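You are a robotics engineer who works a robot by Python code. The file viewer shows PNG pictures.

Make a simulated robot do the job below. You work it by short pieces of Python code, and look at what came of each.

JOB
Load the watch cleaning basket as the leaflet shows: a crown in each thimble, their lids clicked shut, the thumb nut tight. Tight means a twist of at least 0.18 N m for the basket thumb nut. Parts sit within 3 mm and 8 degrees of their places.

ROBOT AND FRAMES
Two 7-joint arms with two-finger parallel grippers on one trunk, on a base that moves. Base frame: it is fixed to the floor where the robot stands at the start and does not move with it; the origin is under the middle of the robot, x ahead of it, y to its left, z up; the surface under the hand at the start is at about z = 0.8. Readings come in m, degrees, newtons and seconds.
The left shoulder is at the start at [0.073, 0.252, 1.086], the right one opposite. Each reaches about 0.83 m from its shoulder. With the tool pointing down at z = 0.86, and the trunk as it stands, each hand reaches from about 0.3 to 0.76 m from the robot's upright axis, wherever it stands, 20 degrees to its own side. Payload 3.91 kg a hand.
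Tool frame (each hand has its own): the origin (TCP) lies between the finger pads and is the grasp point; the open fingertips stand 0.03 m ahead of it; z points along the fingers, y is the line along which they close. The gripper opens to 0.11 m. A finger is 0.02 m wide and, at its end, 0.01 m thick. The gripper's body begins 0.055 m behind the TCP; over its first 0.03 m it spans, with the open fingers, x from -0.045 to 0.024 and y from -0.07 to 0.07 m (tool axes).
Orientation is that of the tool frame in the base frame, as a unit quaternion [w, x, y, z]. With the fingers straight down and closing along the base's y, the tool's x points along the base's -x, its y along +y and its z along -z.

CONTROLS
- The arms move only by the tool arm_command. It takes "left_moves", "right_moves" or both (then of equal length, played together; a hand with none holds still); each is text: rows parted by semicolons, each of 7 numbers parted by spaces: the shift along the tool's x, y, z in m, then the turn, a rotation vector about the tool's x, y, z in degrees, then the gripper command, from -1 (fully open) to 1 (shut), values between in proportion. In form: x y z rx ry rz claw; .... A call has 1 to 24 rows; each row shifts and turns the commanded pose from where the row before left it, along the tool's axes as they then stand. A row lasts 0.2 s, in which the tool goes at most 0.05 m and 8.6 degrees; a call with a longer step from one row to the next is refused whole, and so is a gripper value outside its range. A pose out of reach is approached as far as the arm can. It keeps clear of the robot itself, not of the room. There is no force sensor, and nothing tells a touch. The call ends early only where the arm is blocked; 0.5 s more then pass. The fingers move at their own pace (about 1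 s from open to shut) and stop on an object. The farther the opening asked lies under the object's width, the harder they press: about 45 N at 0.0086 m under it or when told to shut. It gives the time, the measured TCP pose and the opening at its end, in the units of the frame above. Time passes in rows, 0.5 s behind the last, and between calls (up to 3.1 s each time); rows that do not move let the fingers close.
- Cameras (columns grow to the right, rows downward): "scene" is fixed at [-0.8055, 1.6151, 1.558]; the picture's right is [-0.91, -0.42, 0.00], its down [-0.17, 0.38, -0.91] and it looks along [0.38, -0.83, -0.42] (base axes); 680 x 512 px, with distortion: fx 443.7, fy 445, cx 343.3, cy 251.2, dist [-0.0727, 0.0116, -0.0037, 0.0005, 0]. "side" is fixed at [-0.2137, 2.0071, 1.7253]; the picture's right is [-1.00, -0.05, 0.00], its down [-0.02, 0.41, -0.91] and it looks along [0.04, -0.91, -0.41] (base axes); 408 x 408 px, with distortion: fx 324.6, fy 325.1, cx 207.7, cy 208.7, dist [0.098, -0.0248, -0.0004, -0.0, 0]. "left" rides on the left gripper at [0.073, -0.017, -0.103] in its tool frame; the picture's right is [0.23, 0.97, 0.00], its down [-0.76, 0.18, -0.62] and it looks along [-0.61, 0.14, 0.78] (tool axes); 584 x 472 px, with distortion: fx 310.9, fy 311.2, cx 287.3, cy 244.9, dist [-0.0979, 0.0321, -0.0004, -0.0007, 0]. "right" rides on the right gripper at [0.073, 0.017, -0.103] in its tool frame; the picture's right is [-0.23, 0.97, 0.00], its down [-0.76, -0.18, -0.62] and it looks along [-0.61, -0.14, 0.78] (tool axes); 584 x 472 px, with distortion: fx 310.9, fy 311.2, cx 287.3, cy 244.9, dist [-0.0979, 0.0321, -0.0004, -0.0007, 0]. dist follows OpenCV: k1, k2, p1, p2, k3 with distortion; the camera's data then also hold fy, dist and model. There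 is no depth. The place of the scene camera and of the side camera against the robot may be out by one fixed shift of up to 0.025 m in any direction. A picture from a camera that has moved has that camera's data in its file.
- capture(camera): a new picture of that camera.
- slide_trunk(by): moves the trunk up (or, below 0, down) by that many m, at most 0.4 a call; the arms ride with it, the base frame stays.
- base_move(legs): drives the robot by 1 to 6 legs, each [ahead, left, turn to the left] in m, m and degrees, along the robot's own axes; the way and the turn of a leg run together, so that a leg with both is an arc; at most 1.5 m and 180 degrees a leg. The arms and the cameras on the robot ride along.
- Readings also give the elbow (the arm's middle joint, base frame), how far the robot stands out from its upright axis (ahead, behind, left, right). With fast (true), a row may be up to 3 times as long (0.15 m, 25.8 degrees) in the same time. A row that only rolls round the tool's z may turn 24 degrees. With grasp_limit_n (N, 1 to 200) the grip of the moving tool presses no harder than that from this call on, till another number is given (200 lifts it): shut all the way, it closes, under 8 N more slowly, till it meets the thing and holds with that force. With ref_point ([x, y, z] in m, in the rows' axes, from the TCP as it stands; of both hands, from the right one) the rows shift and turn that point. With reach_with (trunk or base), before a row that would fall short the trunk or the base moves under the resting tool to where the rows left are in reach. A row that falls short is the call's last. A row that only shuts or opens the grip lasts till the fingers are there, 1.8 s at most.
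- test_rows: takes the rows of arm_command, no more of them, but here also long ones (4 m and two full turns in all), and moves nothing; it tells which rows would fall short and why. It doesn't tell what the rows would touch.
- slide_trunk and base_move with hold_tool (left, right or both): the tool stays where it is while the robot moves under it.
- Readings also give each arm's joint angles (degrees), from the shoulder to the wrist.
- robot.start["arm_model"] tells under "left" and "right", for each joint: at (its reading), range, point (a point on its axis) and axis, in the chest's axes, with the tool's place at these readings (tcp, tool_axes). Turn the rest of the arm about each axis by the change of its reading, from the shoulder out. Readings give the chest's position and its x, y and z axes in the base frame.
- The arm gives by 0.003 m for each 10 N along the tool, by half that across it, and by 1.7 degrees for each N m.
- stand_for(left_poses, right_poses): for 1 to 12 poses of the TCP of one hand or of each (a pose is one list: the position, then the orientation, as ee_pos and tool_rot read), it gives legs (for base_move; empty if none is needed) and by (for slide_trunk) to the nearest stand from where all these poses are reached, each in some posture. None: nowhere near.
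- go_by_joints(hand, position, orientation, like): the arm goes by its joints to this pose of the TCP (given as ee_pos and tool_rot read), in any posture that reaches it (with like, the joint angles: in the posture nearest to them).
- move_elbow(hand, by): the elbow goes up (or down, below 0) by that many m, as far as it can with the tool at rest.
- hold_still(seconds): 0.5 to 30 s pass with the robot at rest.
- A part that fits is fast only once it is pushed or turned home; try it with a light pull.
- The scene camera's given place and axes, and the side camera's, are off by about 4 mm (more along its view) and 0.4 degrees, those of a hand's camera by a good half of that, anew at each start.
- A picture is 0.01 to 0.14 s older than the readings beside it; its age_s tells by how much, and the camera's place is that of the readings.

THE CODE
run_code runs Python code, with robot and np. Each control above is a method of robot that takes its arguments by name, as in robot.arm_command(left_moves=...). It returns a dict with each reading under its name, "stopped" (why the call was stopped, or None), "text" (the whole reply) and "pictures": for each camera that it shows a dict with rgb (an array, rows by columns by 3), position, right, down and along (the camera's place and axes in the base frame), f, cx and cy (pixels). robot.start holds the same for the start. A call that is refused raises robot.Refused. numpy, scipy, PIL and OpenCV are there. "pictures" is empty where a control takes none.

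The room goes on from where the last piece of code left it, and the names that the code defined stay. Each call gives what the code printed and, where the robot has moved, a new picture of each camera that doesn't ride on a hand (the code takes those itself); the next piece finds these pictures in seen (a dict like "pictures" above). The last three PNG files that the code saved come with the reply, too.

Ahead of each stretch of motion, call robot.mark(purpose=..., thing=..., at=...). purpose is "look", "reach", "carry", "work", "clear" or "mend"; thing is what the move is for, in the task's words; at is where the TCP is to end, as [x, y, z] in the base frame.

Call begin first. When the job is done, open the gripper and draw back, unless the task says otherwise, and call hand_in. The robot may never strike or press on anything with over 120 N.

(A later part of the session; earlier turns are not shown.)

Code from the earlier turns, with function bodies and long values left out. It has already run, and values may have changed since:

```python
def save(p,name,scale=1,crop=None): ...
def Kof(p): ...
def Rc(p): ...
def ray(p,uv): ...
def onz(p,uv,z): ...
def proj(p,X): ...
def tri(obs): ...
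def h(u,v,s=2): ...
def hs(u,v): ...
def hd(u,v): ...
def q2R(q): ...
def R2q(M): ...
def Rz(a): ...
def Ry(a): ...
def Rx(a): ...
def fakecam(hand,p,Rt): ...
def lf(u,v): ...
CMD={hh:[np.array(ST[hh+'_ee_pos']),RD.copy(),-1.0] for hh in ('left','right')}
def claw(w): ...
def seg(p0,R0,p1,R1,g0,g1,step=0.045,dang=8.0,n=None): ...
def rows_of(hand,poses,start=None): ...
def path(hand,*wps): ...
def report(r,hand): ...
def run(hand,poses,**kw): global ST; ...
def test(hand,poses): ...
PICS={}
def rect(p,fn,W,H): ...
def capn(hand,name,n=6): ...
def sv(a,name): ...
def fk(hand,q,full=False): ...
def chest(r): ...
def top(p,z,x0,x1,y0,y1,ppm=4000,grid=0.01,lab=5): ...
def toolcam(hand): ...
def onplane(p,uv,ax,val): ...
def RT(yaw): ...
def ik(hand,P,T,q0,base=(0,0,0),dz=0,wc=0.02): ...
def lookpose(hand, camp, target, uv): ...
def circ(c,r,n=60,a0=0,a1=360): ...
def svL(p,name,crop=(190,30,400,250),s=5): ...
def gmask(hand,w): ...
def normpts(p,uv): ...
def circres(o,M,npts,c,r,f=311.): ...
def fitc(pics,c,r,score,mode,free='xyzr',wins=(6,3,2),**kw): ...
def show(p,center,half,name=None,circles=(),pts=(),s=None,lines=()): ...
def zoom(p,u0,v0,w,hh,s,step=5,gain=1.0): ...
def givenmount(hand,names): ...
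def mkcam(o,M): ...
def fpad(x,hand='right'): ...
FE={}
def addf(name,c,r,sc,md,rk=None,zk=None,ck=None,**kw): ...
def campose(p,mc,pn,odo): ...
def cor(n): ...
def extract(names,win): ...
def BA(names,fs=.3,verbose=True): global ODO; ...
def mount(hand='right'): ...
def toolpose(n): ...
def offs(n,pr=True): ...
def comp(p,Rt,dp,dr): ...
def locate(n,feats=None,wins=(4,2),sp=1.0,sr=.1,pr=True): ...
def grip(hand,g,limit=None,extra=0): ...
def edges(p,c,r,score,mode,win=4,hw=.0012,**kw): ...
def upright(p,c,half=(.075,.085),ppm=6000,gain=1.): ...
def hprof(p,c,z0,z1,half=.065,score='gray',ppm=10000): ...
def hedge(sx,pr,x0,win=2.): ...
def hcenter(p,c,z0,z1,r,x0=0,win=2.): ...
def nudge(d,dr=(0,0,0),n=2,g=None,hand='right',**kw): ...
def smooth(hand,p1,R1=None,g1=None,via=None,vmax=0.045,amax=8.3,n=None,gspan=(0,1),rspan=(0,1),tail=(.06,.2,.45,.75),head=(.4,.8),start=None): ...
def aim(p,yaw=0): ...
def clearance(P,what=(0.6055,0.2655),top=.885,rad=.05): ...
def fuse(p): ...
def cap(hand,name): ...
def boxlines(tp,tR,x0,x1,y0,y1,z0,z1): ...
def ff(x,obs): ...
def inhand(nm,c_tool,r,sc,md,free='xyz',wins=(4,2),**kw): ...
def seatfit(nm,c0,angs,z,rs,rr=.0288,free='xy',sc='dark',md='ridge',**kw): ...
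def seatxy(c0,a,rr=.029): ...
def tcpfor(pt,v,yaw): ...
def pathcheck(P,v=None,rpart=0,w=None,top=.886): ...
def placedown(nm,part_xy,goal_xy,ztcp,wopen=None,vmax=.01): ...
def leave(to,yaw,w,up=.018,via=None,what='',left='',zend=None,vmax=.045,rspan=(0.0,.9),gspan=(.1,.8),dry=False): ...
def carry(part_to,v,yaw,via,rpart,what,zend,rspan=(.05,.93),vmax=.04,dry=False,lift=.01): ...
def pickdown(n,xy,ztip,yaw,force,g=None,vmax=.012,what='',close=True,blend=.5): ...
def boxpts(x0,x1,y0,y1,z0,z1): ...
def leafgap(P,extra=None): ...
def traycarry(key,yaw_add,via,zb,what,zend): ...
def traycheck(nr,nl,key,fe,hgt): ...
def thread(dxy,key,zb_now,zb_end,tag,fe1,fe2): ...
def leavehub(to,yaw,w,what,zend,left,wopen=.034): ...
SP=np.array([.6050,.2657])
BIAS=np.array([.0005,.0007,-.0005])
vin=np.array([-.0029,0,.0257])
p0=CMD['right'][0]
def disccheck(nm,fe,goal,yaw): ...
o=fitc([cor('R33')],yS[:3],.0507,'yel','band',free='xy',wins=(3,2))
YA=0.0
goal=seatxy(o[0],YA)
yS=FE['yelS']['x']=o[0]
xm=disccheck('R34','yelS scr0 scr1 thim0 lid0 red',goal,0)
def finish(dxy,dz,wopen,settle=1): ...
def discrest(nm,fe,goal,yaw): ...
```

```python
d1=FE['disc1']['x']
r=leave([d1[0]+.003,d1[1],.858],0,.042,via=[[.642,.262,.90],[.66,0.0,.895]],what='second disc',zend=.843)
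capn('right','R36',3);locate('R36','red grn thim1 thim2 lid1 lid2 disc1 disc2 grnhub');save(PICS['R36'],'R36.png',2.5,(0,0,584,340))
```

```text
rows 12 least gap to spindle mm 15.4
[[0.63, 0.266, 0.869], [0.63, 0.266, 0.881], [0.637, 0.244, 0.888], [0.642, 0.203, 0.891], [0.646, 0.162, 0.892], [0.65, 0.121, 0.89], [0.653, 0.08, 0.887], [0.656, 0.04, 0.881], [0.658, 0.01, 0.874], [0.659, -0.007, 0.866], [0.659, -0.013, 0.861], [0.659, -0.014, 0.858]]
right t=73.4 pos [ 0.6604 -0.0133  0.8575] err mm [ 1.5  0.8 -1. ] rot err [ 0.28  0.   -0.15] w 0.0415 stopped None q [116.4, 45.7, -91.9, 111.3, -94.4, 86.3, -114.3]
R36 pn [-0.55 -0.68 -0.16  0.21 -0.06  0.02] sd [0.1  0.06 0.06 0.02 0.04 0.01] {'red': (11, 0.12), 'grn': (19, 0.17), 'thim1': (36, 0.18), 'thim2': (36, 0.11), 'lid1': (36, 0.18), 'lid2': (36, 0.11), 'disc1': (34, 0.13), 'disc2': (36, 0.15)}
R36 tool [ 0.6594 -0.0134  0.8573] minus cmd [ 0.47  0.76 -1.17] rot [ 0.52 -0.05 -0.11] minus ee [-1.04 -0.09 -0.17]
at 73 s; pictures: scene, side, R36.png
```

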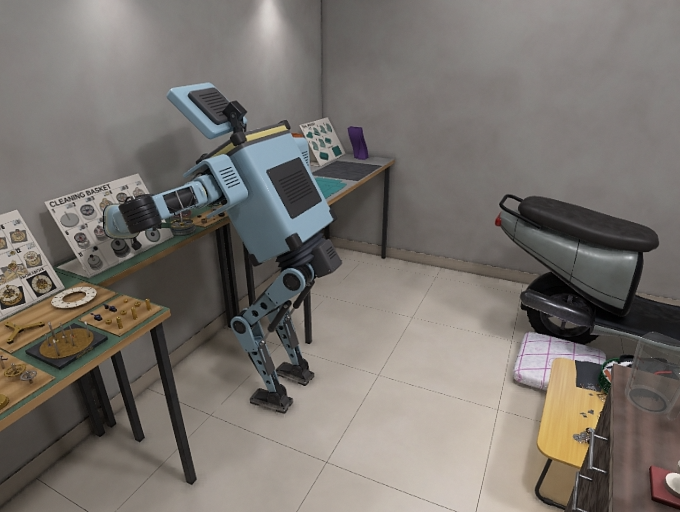

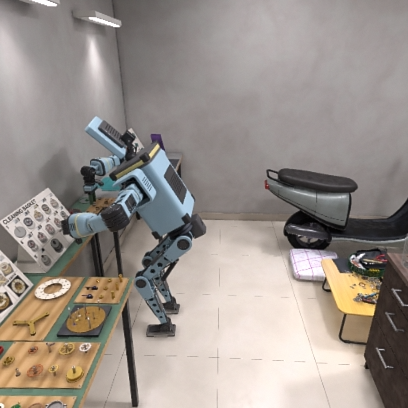

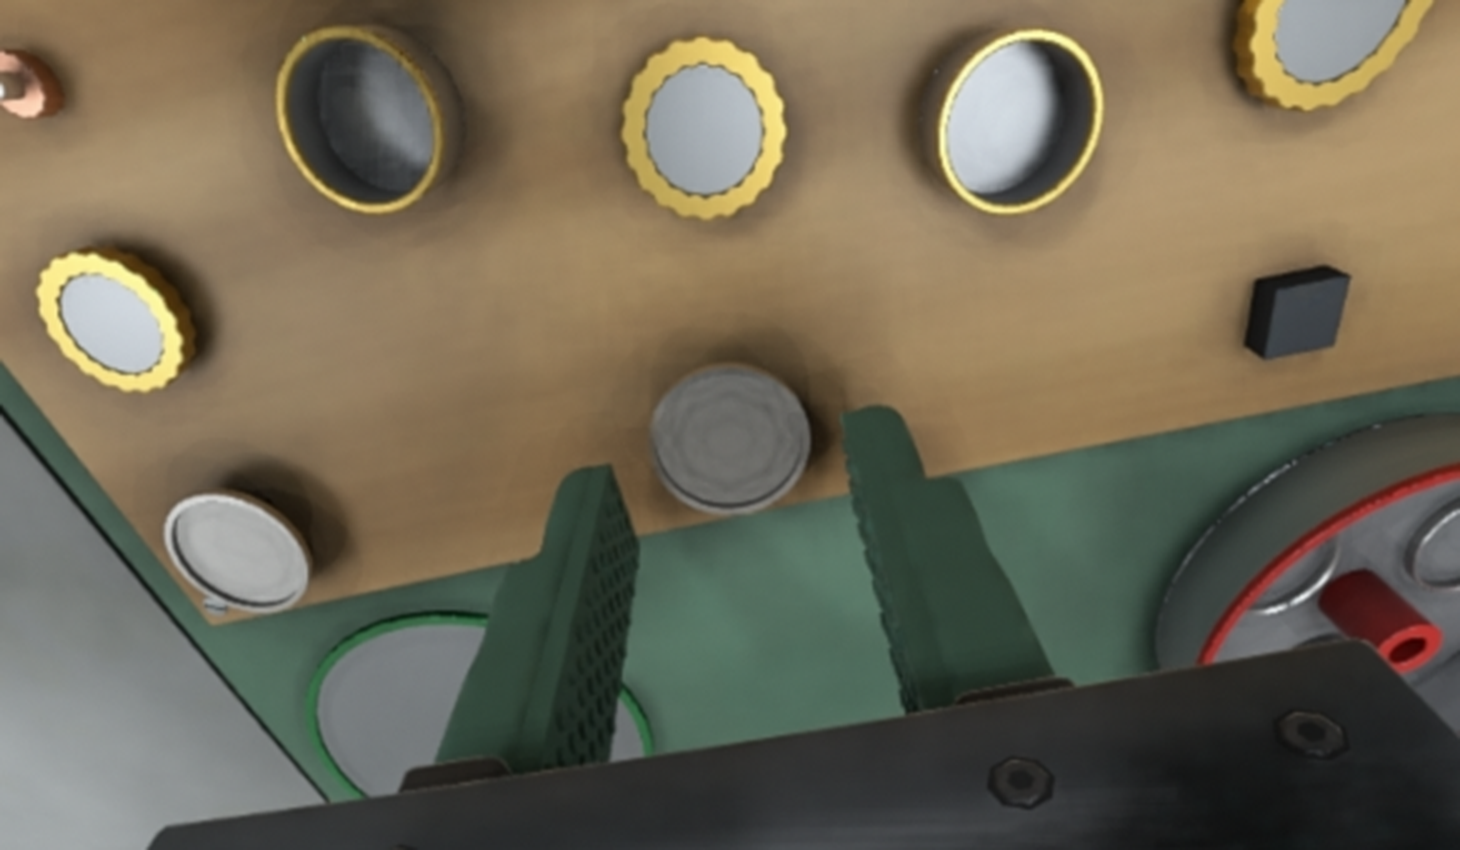

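```python
def discpick(hov,nm,d,sx,fe,what):
    global vin
    r=pickdown(hov,[d[0]+sx,d[1]],0.8132,0,10,what=what,close=False,blend=.3)
    capn('right',nm,2);locate(nm,fe);tp,tR=toolpose(nm);v=tR.T@(d[:3]-tp);print('disc in tool before closing',(v*1000).round(2))
    assert .0243<v[2]<.0272 and abs(v[1])<.0025
    r=grip('right',1.0,10);assert abs(r['right_width']-.031)<.0015
    vin=np.array([v[0],0,v[2]])
discpick('R36','R37',d1,.003,'grn thim1 thim2 lid1 lid2 disc1 disc2','second disc')
p0=CMD['right'][0];goal=seatxy(yS,240)
r=carry(np.r_[goal,.852],vin,60,[p0+[0,0,.06],[.58,.20,.90]],.016,'second disc',.862)
xm=disccheck('R38','yelS scr0 scr1 thim0 red',goal,60)
```

```text
right t=74.1 pos [ 0.6589 -0.0133  0.8426] err mm [-0.   0.9 -0.8] rot err [ 0.17 -0.14 -0.13] w 0.0415 stopped None q [116.0, 45.4, -93.9, 111.1, -95.8, 84.6, -113.9]
R37 pn [ 0.21  0.28 -0.18  0.03  0.08 -0.01] sd [0.11 0.08 0.06 0.03 0.05 0.01] {'grn': (17, 0.37), 'thim1': (36, 0.12), 'thim2': (36, 0.2), 'lid1': (36, 0.23), 'lid2': (36, 0.1), 'disc1': (32, 0.32), 'disc2': (36, 0.1)}
R37 tool [ 0.6592 -0.0135  0.8426] minus cmd [ 0.26  0.69 -0.73] rot [ 0.14 -0.15 -0.14] minus ee [ 0.26 -0.19  0.03]
disc in tool before closing [ 2.83  0.11 26.06]
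right t=75.3 pos [ 0.6589 -0.0133  0.8426] err mm [-0.   0.9 -0.8] rot err [ 0.17 -0.14 -0.13] w 0.0309 stopped None q [116.0, 45.4, -93.9, 111.2, -95.9, 84.6, -113.9]
rows 13 least gap to spindle mm 9.5
[[0.659, -0.014, 0.853], [0.656, -0.006, 0.869], [0.646, 0.021, 0.882], [0.637, 0.05, 0.888], [0.627, 0.079, 0.892], [0.618, 0.109, 0.893], [0.609, 0.139, 0.893], [0.601, 0.169, 0.892], [0.594, 0.199, 0.889], [0.591, 0.222, 0.885], [0.59, 0.235, 0.882], [0.591, 0.241, 0.879], [0.591, 0.243, 0.879]]
every row is in reach
right t=78.2 pos [0.5919 0.2428 0.8797] err mm [0.4 0.1 1.1] rot err [ 0.25  0.11 -0.05] w 0.0309 stopped None q [119.4, 5.5, -91.8, 100.2, -91.5, 88.2, -145.3]
R38 pn [ 0.05  0.74 -0.56 -0.02  0.09 -0.09] sd [0.11 0.22 0.13 0.07 0.04 0.02] {'yelS': (38, 0.67), 'scr0': (21, 0.11), 'scr1': (24, 0.04), 'thim0': (20, 0.1), 'red': (35, 0.13)}
R38 tool [0.5921 0.2432 0.8785] minus cmd [ 0.57  0.54 -0.08] rot [ 0.13  0.21 -0.16] minus ee [ 0.17  0.45 -1.22]
R38 part [0.5904 0.2407 0.8524 0.0161] pts 17 rms 0.09 in tool mm [ 3.    0.08 26.06]
off seat (grip model) [-0.03 -0.13] (seen) [-0.18 -0.23]
at 78 s; pictures: scene, side, a.png
```

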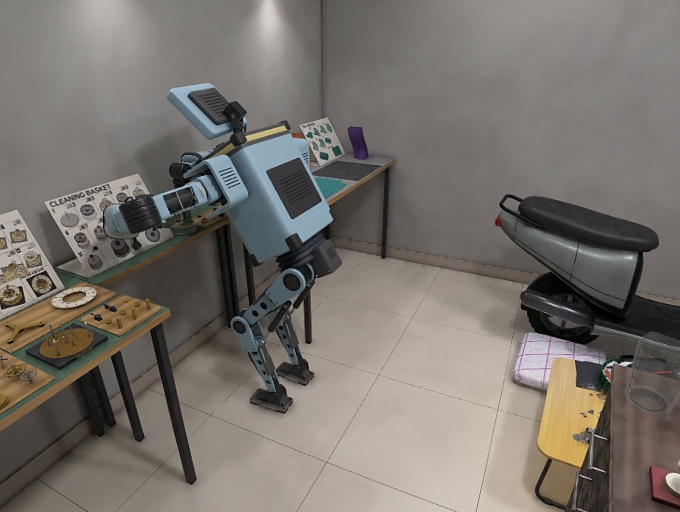

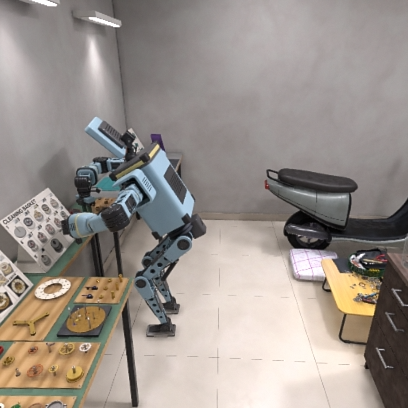

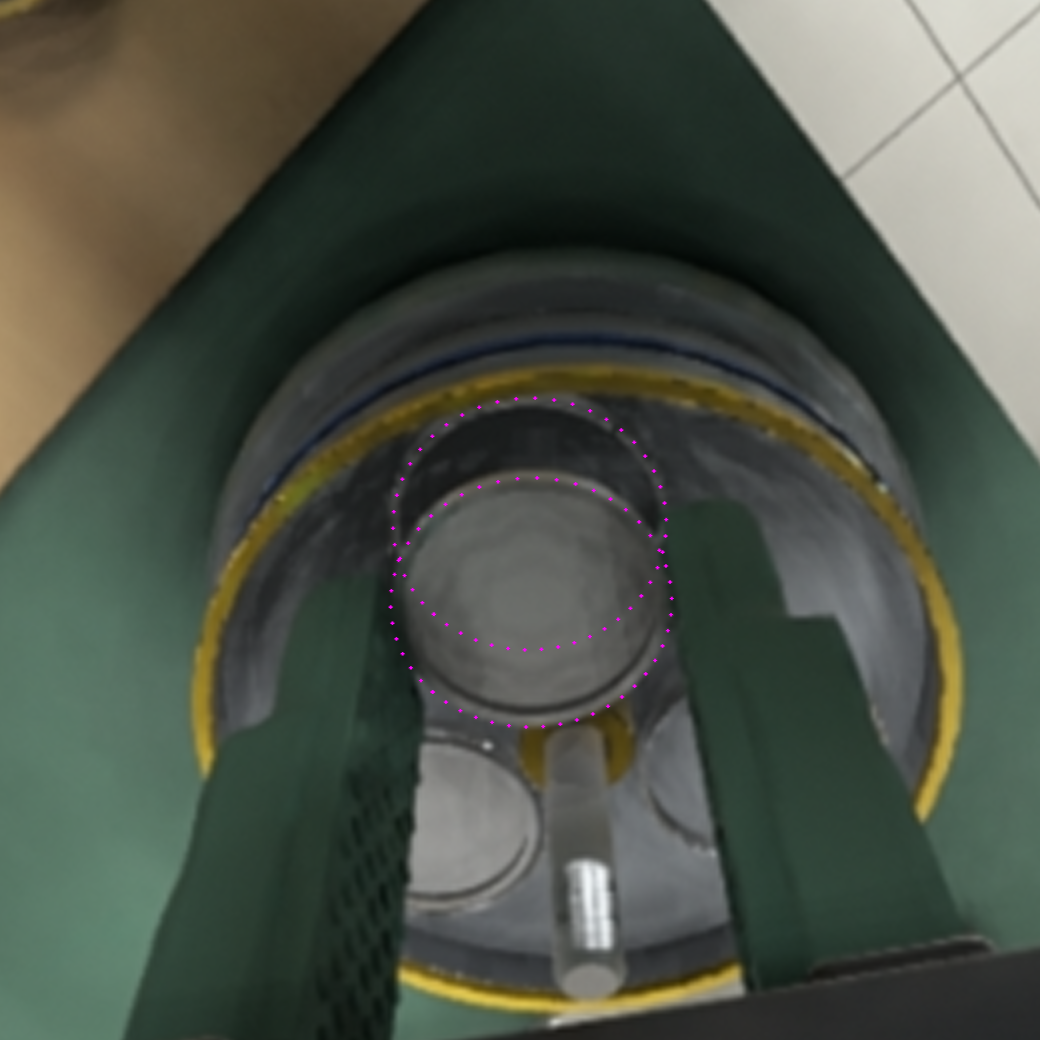

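```python
def rimfit(nm,key,free='xy'):
    f=FE[key];o=fitc([cor(nm)],f['x'][:3],f['x'][3],f['sc'],'band',free=free,wins=(3,2));print(nm,key,'rim',o[0],'shift mm',((o[0][:3]-f['x'][:3])*1000).round(2),len(o[1][0]),round(o[2],2));return o[0]
locate('R38','scr0 scr1 thim0 red');c0=rimfit('R38','yelS');rimfit('R38','yelS','xyz');tp,tR=toolpose('R38');xm=tp+tR@vin
goal=seatxy(c0,240)
r=placedown('R38',xm[:2],goal,0.8630)
capn('right','R39',3);locate('R39','scr0 scr1 thim0 red');c0=rimfit('R39','yelS');rimfit('R39','yelS','xyz');tp,tR=toolpose('R39');xm=tp+tR@vin;goal=seatxy(c0,240);print('off seat',((xm[:2]-goal)*1000).round(2))
show(cor('R39'),(290,190),70,'a.png',circles=[np.r_[xm,.0161],np.r_[goal,.8325,.0176],c0],s=7)
```

```text
R38 pn [-0.1   0.62 -0.87  0.01  0.01 -0.09] sd [0.12 0.24 0.14 0.08 0.04 0.02] {'scr0': (21, 0.07), 'scr1': (24, 0.05), 'thim0': (20, 0.08), 'red': (35, 0.1)}
R38 tool [0.592  0.2432 0.8783] minus cmd [ 0.54  0.47 -0.31] rot [ 0.15  0.13 -0.16] minus ee [ 0.14  0.38 -1.45]
R38 yelS rim [0.6049 0.2654 0.8405 0.0507] shift mm [-0.16 -0.64  0.  ] 38 0.39
R38 yelS rim [0.605  0.2657 0.8397 0.0507] shift mm [-0.1  -0.41 -0.78] 38 0.23
right t=79.1 pos [0.5921 0.2439 0.8633] err mm [ 0.7  1.6 -0. ] rot err [ 0.25  0.11 -0.05] w 0.0309 stopped None q [118.1, 5.3, -93.0, 100.0, -93.0, 87.1, -145.1]
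R39 pn [-0.74  0.26 -0.03 -0.01  0.05  0.02] sd [0.1  0.22 0.13 0.08 0.04 0.02] {'scr0': (21, 0.16), 'scr1': (24, 0.05), 'thim0': (20, 0.04), 'red': (30, 0.09)}
R39 tool [0.5911 0.2436 0.8632] minus cmd [-0.26  1.34 -0.1 ] rot [ 0.22  0.16 -0.18] minus ee [-1.01 -0.31 -0.09]
R39 yelS rim [0.6049 0.2654 0.8405 0.0507] shift mm [-0.17 -0.7   0.  ] 37 0.32
R39 yelS rim [0.605  0.2656 0.8398 0.0507] shift mm [-0.12 -0.46 -0.64] 37 0.19
off seat [-0.81  0.97]
at 79 s; pictures: scene, side, a.png
```

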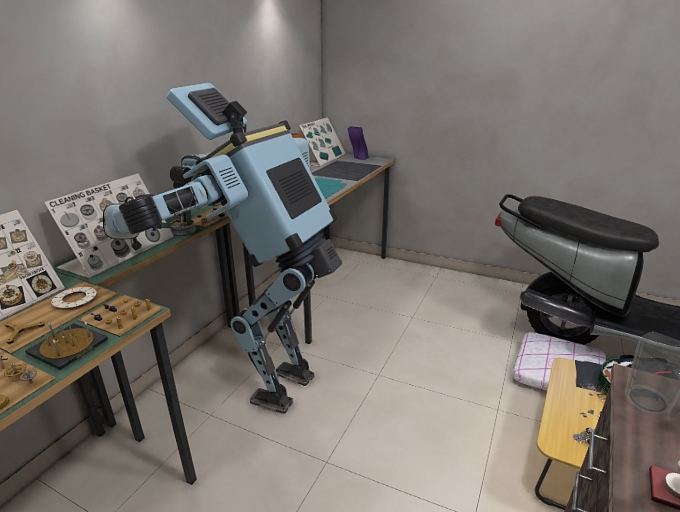

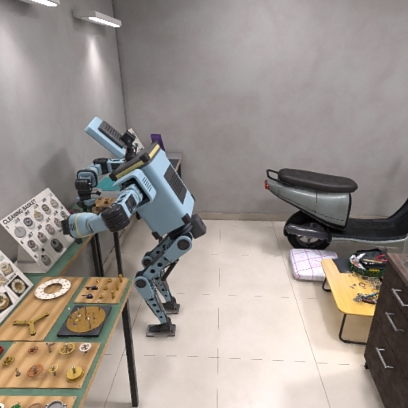

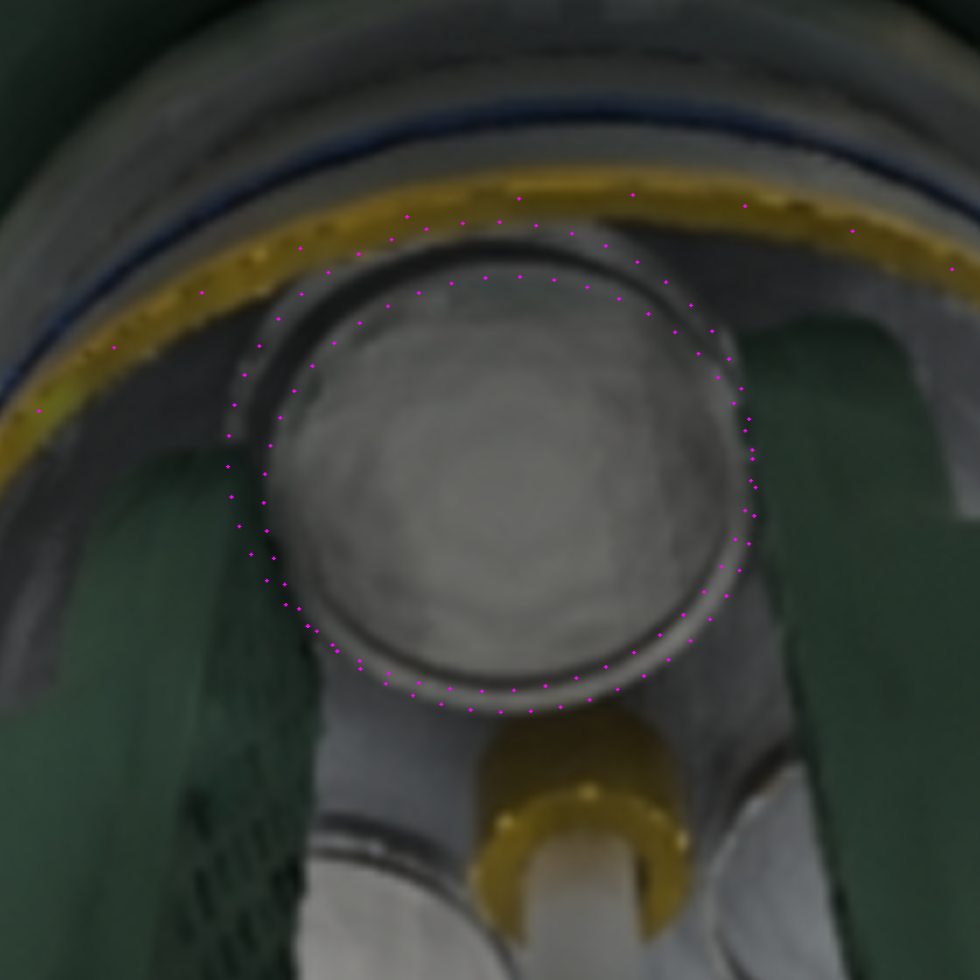

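```python
yS=FE['yelS']['x']=np.array([.6050,.2657,.8399,.0507]);goal=seatxy(yS,240);d=(goal-xm[:2])*1000;print(d)
r=finish(d,-1.0,.037)
discrest('R40','yelS scr0 scr1 thim0 red',goal,60)
```

```text
[ 0.8974 -0.6307]
right t=80.0 pos [0.5931 0.243  0.8639] err mm [0.9 1.4 1.6] rot err [ 0.15  0.06 -0.05] w 0.0367 stopped None q [118.1, 5.5, -93.0, 100.0, -93.1, 87.1, -145.3]
R40 pn [-0.22  0.62 -0.08 -0.11 -0.01  0.08] sd [0.09 0.21 0.11 0.08 0.04 0.02] {'yelS': (34, 0.75), 'scr0': (19, 0.11), 'scr1': (24, 0.07), 'thim0': (20, 0.09), 'red': (31, 0.32)}
R40 tool [0.5922 0.2432 0.8631] minus cmd [-0.02  1.54  0.82] rot [ 0.06 -0.   -0.16] minus ee [-0.87  0.16 -0.77]
disc (top taken at 0.833) [0.5915 0.2398 0.833  0.0161] 0.10945805041582529 off seat [ 1.04 -0.74]
at 80 s; pictures: scene, side, a.png
```

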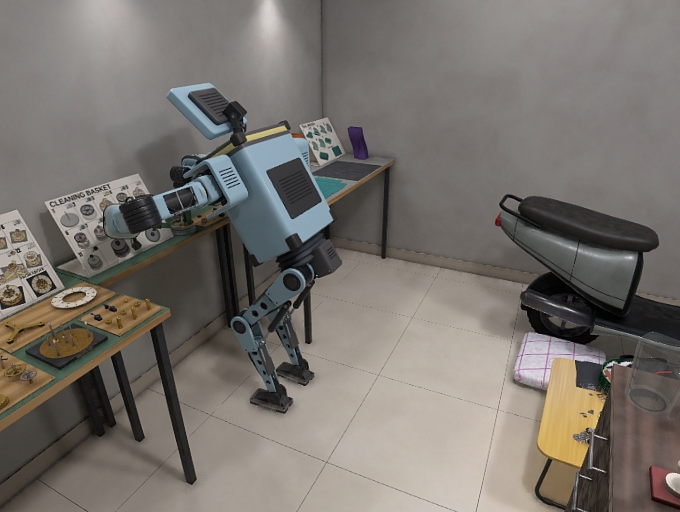

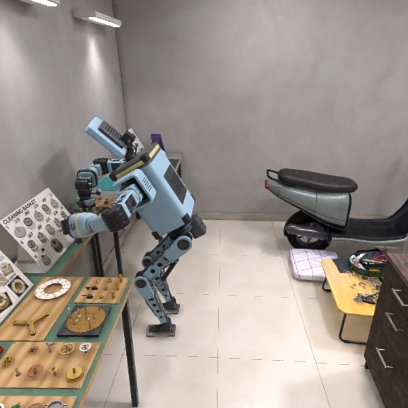

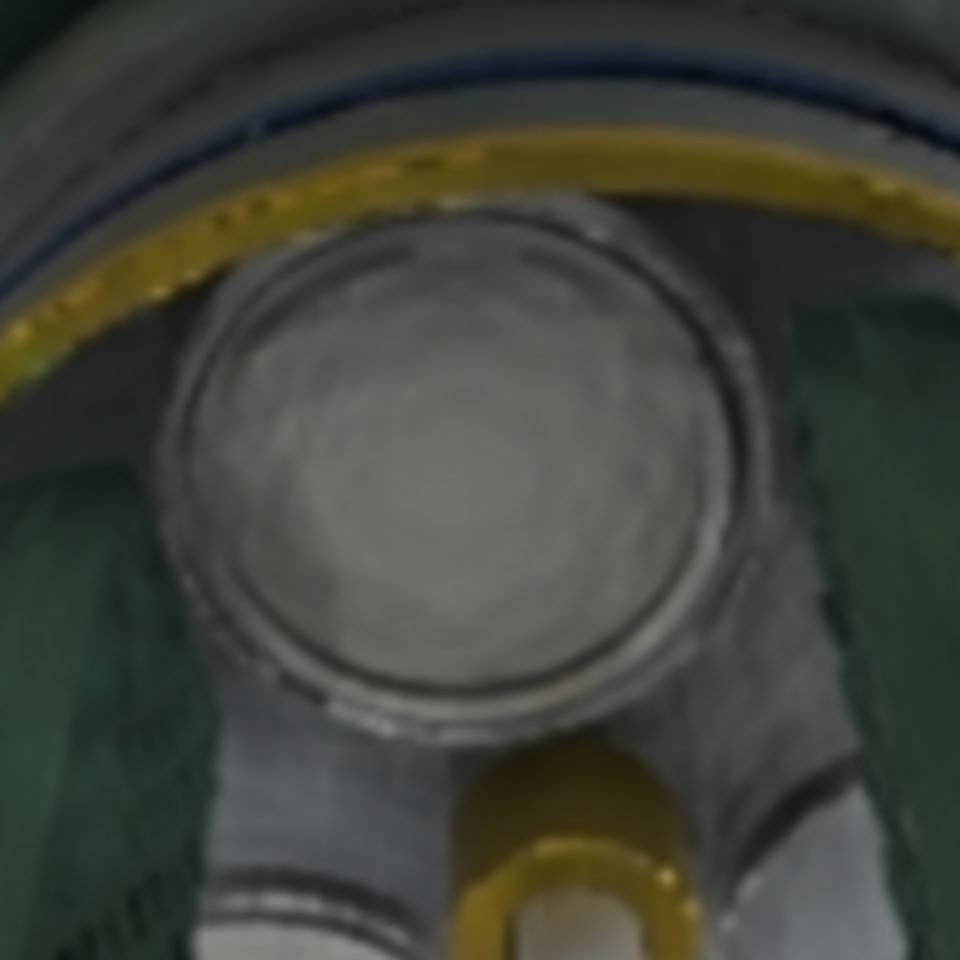

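```python
locate('R40','scr0 scr1 thim0 red');rimfit('R40','yelS')
d2=FE['disc2']['x']
r=leave([d2[0]+.003,d2[1],.858],0,.042,via=[[.585,.225,.90],[.66,-.10,.895]],what='third disc',zend=.843)
capn('right','R41',3);locate('R41','grn thim2 lid1 lid2 disc2 scr3 grnhub');save(PICS['R41'],'R41.png',2.5,(0,0,584,340))
```

```text
R40 pn [-0.15  0.44 -0.19 -0.04 -0.    0.06] sd [0.11 0.22 0.13 0.08 0.04 0.02] {'scr0': (19, 0.16), 'scr1': (24, 0.09), 'thim0': (19, 0.08), 'red': (31, 0.2)}
R40 tool [0.5923 0.2431 0.8631] minus cmd [0.07 1.46 0.76] rot [ 0.13  0.   -0.18] minus ee [-0.79  0.08 -0.83]
R40 yelS rim [0.6055 0.2652 0.8399 0.0507] shift mm [ 0.47 -0.48  0.  ] 34 0.23
rows 14 least gap to spindle mm 20.3
[[0.592, 0.242, 0.869], [0.592, 0.242, 0.88], [0.594, 0.218, 0.887], [0.601, 0.176, 0.891], [0.608, 0.135, 0.892], [0.617, 0.093, 0.891], [0.625, 0.052, 0.89], [0.634, 0.011, 0.888], [0.642, -0.03, 0.884], [0.65, -0.071, 0.878], [0.656, -0.102, 0.872], [0.658, -0.119, 0.865], [0.659, -0.126, 0.86], [0.659, -0.128, 0.858]]
right t=83.2 pos [ 0.6597 -0.1295  0.8586] err mm [ 0.8 -1.5  0.1] rot err [ 0.28  0.   -0.38] w 0.0422 stopped None q [116.5, 61.6, -91.5, 110.9, -93.6, 85.6, -130.4]
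R41 pn [ 0.61  0.64 -0.53  0.02  0.04  0.  ] sd [0.21 0.18 0.12 0.06 0.08 0.02] {'grn': (23, 1.0), 'lid1': (6, 0.07), 'lid2': (36, 0.19), 'disc2': (32, 0.2), 'scr3': (19, 0.08)}
R41 tool [ 0.6601 -0.1284  0.8575] minus cmd [ 1.14 -0.42 -0.98] rot [ 0.28  0.02 -0.3 ] minus ee [ 0.39  1.11 -1.08]
at 83 s; pictures: scene, side, R41.png
```

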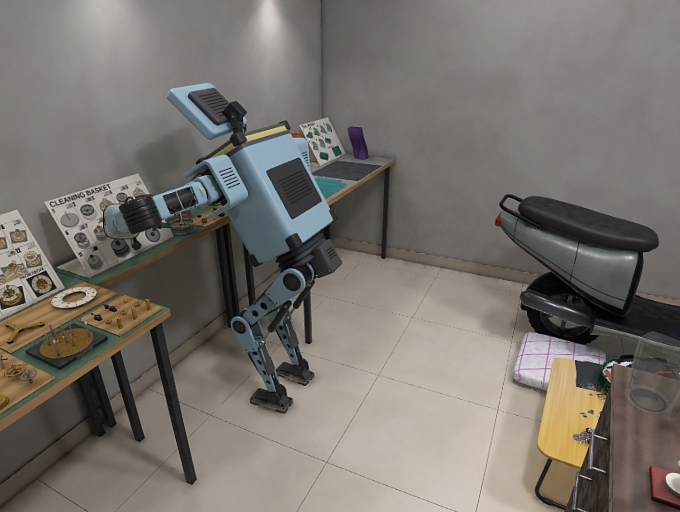

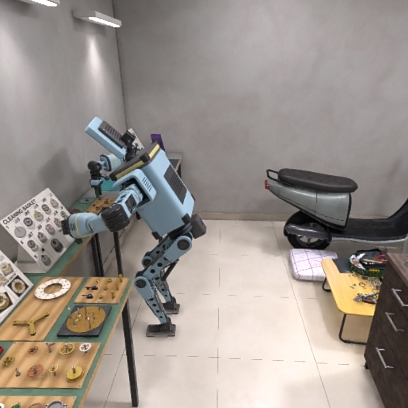

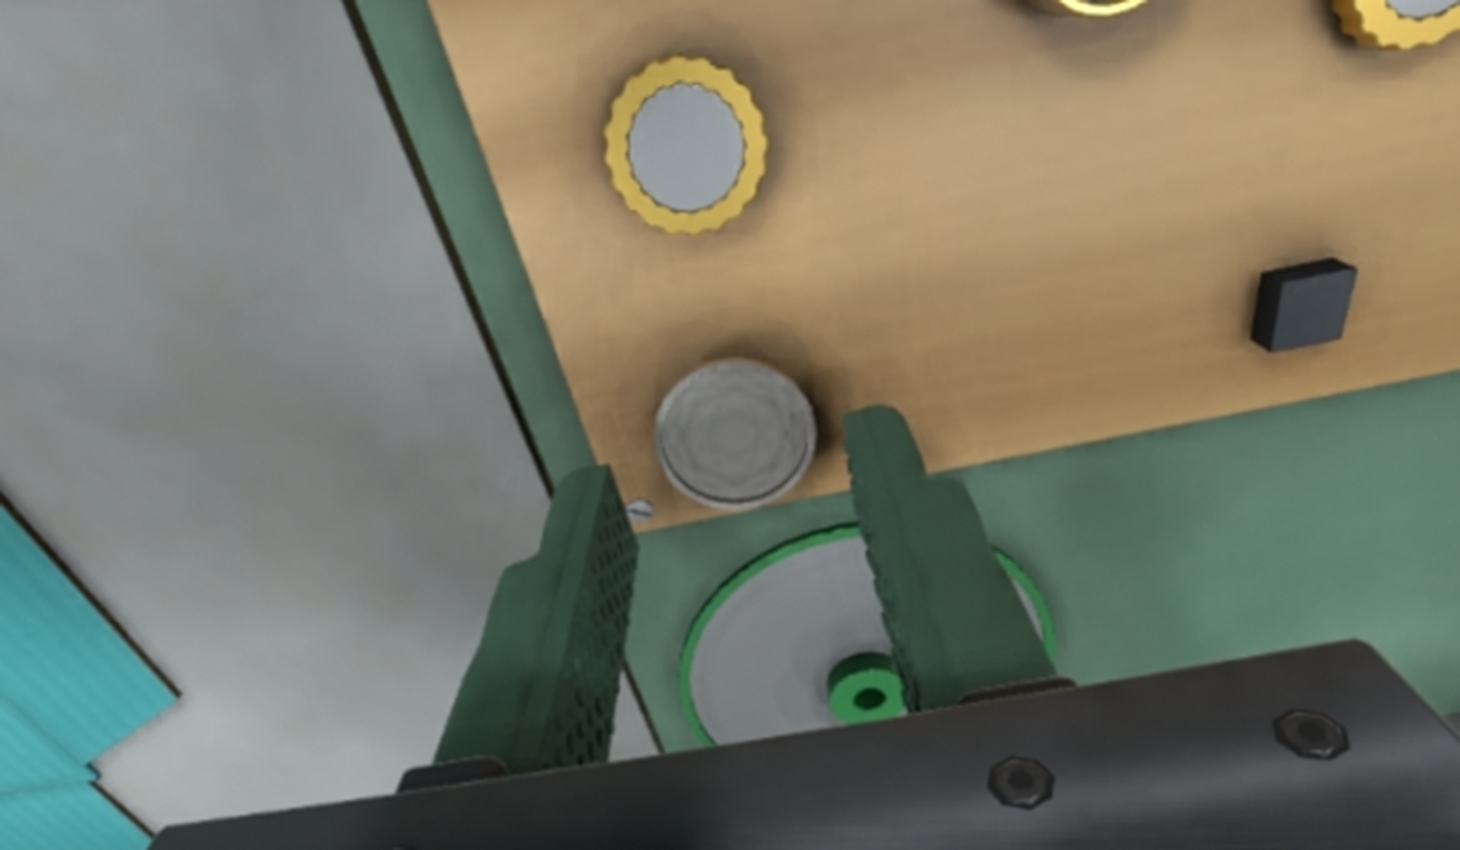

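```python
locate('R41','lid2 disc2 scr3 grnhub')
discpick('R41','R42',d2,.003,'lid2 disc2 scr3 grnhub','third disc')
p0=CMD['right'][0];goal=seatxy(yS,120)
B0=BIAS.copy();BIAS=np.array([0,-.001,0])
r=carry(np.r_[goal,.852],vin,-60,[p0+[0,0,.07],[.56,.15,.905],[.53,.315,.90]],.016,'third disc',.862,vmax=.045);BIAS=B0
xm=disccheck('R43','yelS',goal,-60)
```

```text
R41 pn [ 0.52  0.51 -0.58  0.08 -0.    0.01] sd [0.21 0.23 0.19 0.09 0.09 0.05] {'lid2': (36, 0.19), 'disc2': (32, 0.21), 'scr3': (18, 0.08)}
R41 tool [ 0.6601 -0.1284  0.8575] minus cmd [ 1.14 -0.43 -0.99] rot [ 0.34 -0.02 -0.29] minus ee [ 0.38  1.09 -1.09]
right t=84.1 pos [ 0.6587 -0.1262  0.8434] err mm [0.2 1.  0.2] rot err [-0.03 -0.24 -0.45] w 0.0422 stopped None q [116.8, 61.3, -94.4, 111.1, -94.9, 83.4, -129.7]
R42 pn [ 0.23 -0.68 -0.5   0.05  0.01  0.06] sd [0.2  0.21 0.18 0.09 0.09 0.04] {'lid2': (36, 0.16), 'disc2': (33, 0.17), 'scr3': (6, 0.1)}
R42 tool [ 0.6585 -0.1274  0.8428] minus cmd [ 0.01 -0.23 -0.46] rot [ 0.07 -0.27 -0.34] minus ee [-0.19 -1.21 -0.61]
disc in tool before closing [ 2.19  0.19 26.21]
right t=85.2 pos [ 0.6594 -0.128   0.8434] err mm [ 0.9 -0.8  0.2] rot err [ 0.08 -0.24  0.01] w 0.0306 stopped None q [116.8, 61.2, -94.4, 110.9, -94.9, 83.4, -130.2]
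rows 15 least gap to spindle mm 7.5
[[0.658, -0.127, 0.853], [0.654, -0.113, 0.873], [0.641, -0.076, 0.886], [0.628, -0.036, 0.893], [0.616, 0.004, 0.897], [0.604, 0.045, 0.9], [0.592, 0.086, 0.901], [0.582, 0.127, 0.901], [0.573, 0.168, 0.9], [0.566, 0.21, 0.898], [0.562, 0.252, 0.894], [0.568, 0.283, 0.889], [0.582, 0.292, 0.882], [0.589, 0.291, 0.879], [0.592, 0.29, 0.878]]
every row is in reach
right t=88.6 pos [0.5906 0.2913 0.8773] err mm [-1.   1.4 -0.9] rot err [ 0.03 -0.26  0.1 ] w 0.0306 stopped None q [119.5, -2.9, -92.2, 91.4, -91.3, 87.9, -25.8]
R43 pn [-0.56 -0.26 -0.57  0.02  0.05 -0.01] sd [0.27 0.24 0.28 0.1  0.09 0.1 ] {'yelS': (37, 0.14)}
R43 tool [0.5907 0.291  0.8768] minus cmd [-0.91  1.08 -1.42] rot [ 0.04 -0.04  0.01] minus ee [ 0.08 -0.3  -0.51]
R43 part [0.5897 0.2927 0.8506 0.0161] pts 19 rms 0.12 in tool mm [ 1.93 -0.03 26.21]
off seat (grip model) [-0.9   2.07] (seen) [-0.8   1.84]
at 89 s; pictures: scene, side, a.png
```

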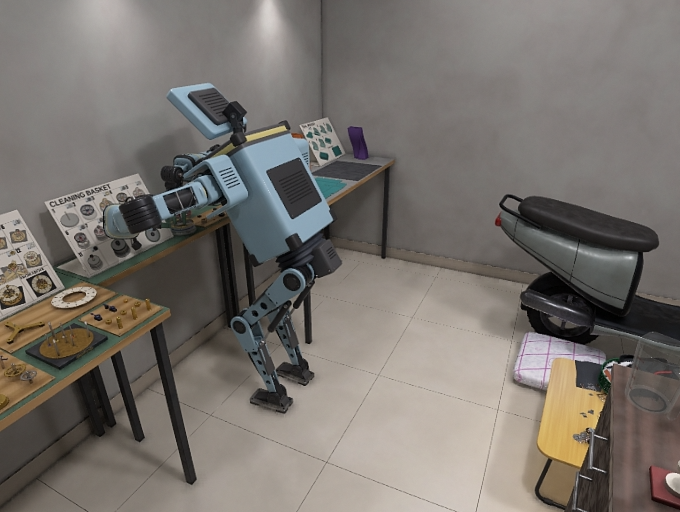

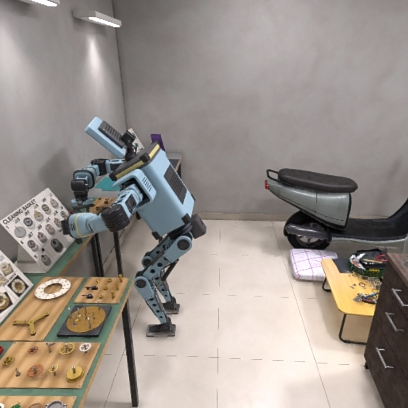

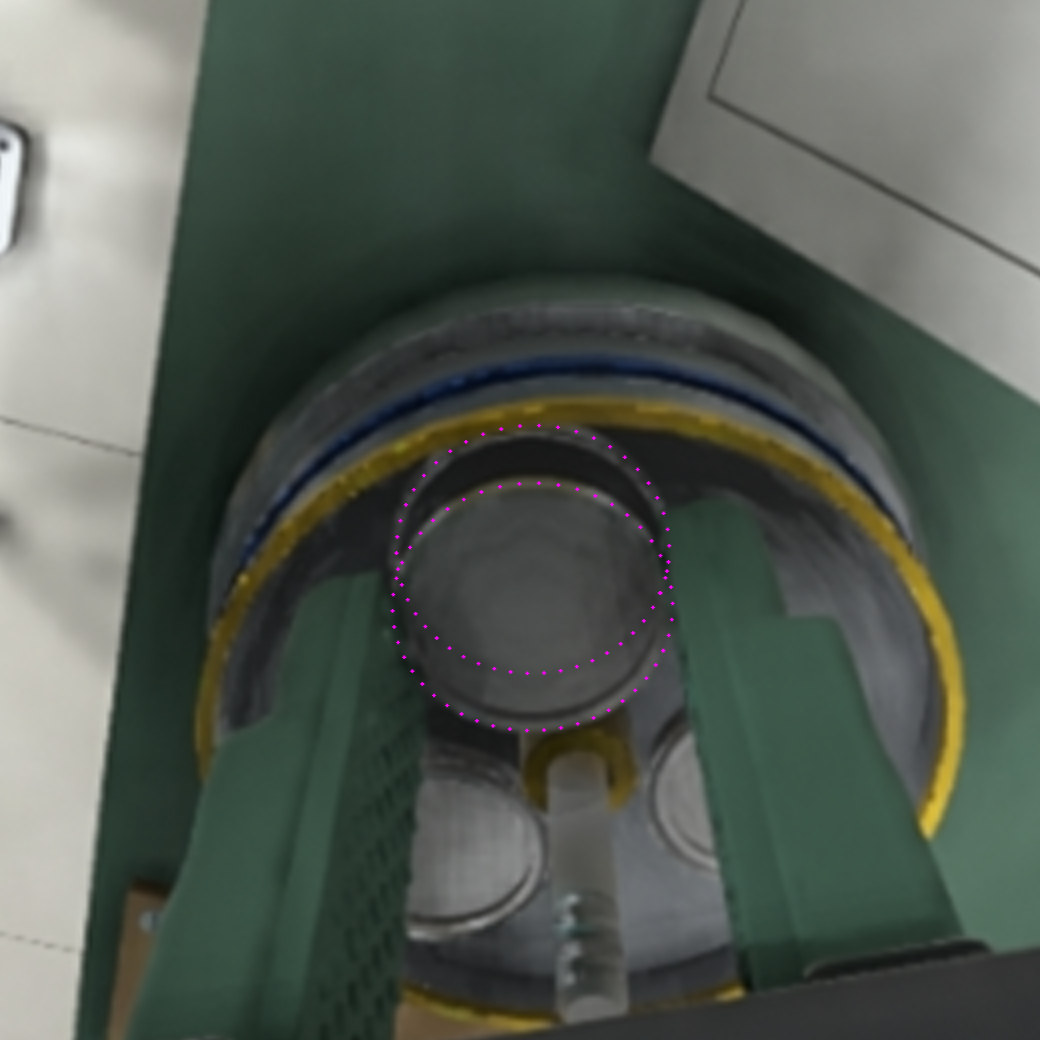

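```python
def wallfit(nm,goal,z,r,a0,a1,free='xy'):
    o=fitc([cor(nm)],np.r_[goal,z],r,'gray','ridge',free=free,n=40,a0=a0,a1=a1,wins=(3,2),thr=1.5,sig=.8,usemask=False);d=o[0][:2]-SP
    print(nm,'seat wall',o[0],len(o[1][0]),round(o[2],2),'vs goal',((o[0][:2]-goal)*1000).round(2),'r %.1f ang %.1f'%(np.hypot(*d)*1000,np.degrees(np.arctan2(d[1],d[0]))%360));return o
o=wallfit('R43',goal,.8323,.0176,30,210)
goal=seatxy(yS,120.7)
r=placedown('R43',xm[:2]*.9+goal*.1,goal,0.8645)
xm=disccheck('R44','yelS',goal,-60);o=wallfit('R44',goal,.8323,.0176,45,195)
show(cor('R44'),(290,190),70,'a.png',circles=[np.r_[xm,.0161],np.r_[goal,.8323,.0176]],s=7,pts=o[1])
```

```text
R43 seat wall [0.5905 0.2901 0.8323 0.0176] 38 0.29 vs goal [ 0.03 -0.69] r 28.4 ang 120.7
right t=89.4 pos [0.5916 0.2885 0.8644] err mm [-0.5  0.6 -1.5] rot err [ 0.03 -0.26  0.01] w 0.0306 stopped None q [118.5, -2.5, -93.2, 91.5, -92.4, 87.0, -26.0]
R44 pn [-0.68 -0.01 -0.22  0.03  0.02 -0.01] sd [0.25 0.22 0.24 0.1  0.09 0.1 ] {'yelS': (36, 0.13)}
R44 tool [0.5916 0.2887 0.8643] minus cmd [-0.53  0.83 -1.57] rot [-0.02 -0.03 -0.03] minus ee [ 0.    0.23 -0.05]
R44 part [0.5906 0.2903 0.8381 0.0161] pts 19 rms 0.06 in tool mm [ 1.92 -0.02 26.22]
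off seat (grip model) [ 0.33 -0.05] (seen) [ 0.45 -0.29]
R44 seat wall [0.5901 0.2907 0.8323 0.0176] 37 0.8 vs goal [-0.05  0.06] r 29.1 ang 120.7
at 89 s; pictures: scene, side, a.png
```

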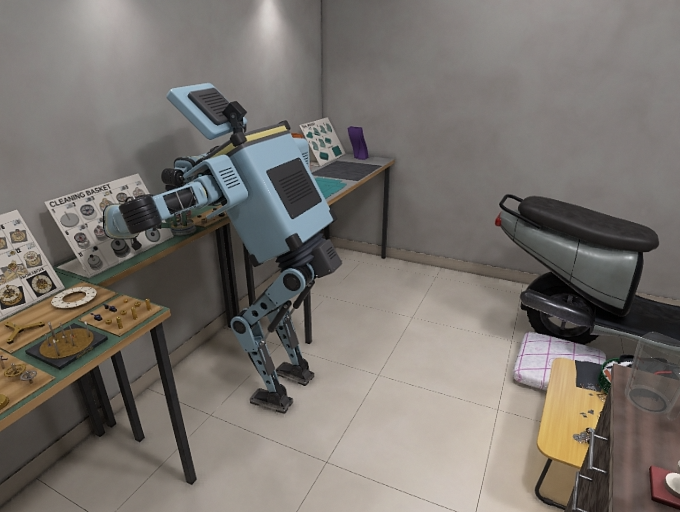

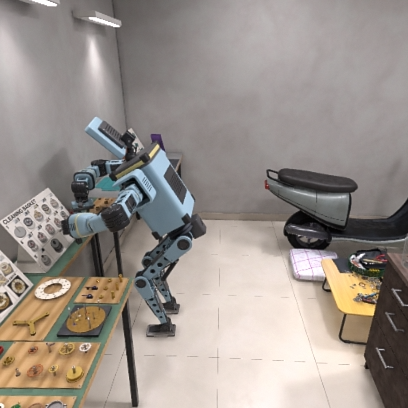

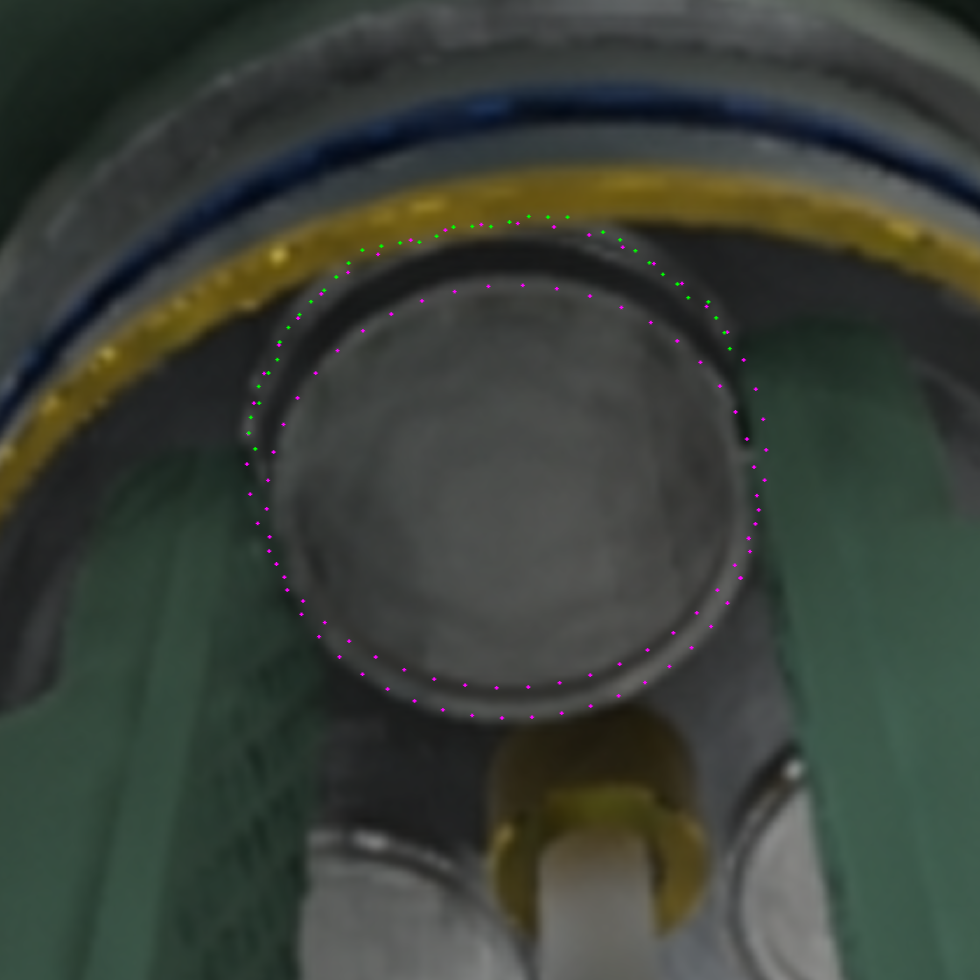

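```python
r=finish([-.35,.1],-1.8,.037)
discrest('R45','yelS',goal,-60)
rx=FE['red']['x'];print(rx)
for nm,an in(('R2',(0,120,240)),('R25',(0,120,240)),('R3',(0,120)),('R17',(120,)),('R15',(120,))): seatfit(nm,rx,an,.8035,.0144,free='xyr')
```

```text
right t=90.4 pos [0.5924 0.2881 0.8643] err mm [0.6 0.1 0.2] rot err [0.05 0.   0.26] w 0.0369 stopped None q [118.4, -2.5, -93.3, 91.5, -92.5, 86.9, -26.0]
R45 pn [-0.64  0.33 -0.08  0.02  0.03 -0.01] sd [0.25 0.22 0.25 0.1  0.09 0.1 ] {'yelS': (34, 0.11)}
R45 tool [0.592  0.2886 0.8634] minus cmd [ 0.18  0.58 -0.74] rot [ 0.09 -0.1  -0.12] minus ee [-0.44  0.47 -0.92]
disc (top taken at 0.833) [0.5907 0.2885 0.833  0.0161] 0.3472002387663917 off seat [ 0.46 -2.18]
[0.7413 0.1372 0.8238 0.0507]
R2 seat 0 [0.7695 0.1342 0.8035 0.0143] r 28.4 ang 353.8 70 0.2
R2 seat 120 [0.7284 0.1626 0.8035 0.0143] r 28.4 ang 116.8 71 0.25
R2 seat 240 [0.7245 0.1129 0.8035 0.0142] r 29.6 ang 235.4 64 0.28
R25 seat 0 [0.7694 0.1357 0.8035 0.0143] r 28.1 ang 356.9 63 0.18
R25 seat 120 [0.7288 0.1636 0.8035 0.0137] r 29.2 ang 115.4 47 0.26
R25 seat 240 [0.7244 0.1143 0.8035 0.0143] r 28.5 ang 233.7 68 0.24
R3 seat 0 [0.7698 0.1342 0.8035 0.0145] r 28.7 ang 353.9 66 0.58
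need at least one array to concatenate
R17 seat 120 [0.7279 0.1636 0.8035 0.014 ] r 29.5 ang 116.8 39 0.13
R15 seat 120 [0.728  0.1625 0.8035 0.0143] r 28.5 ang 117.8 57 0.22
at 90 s; pictures: scene, side, a.png
```

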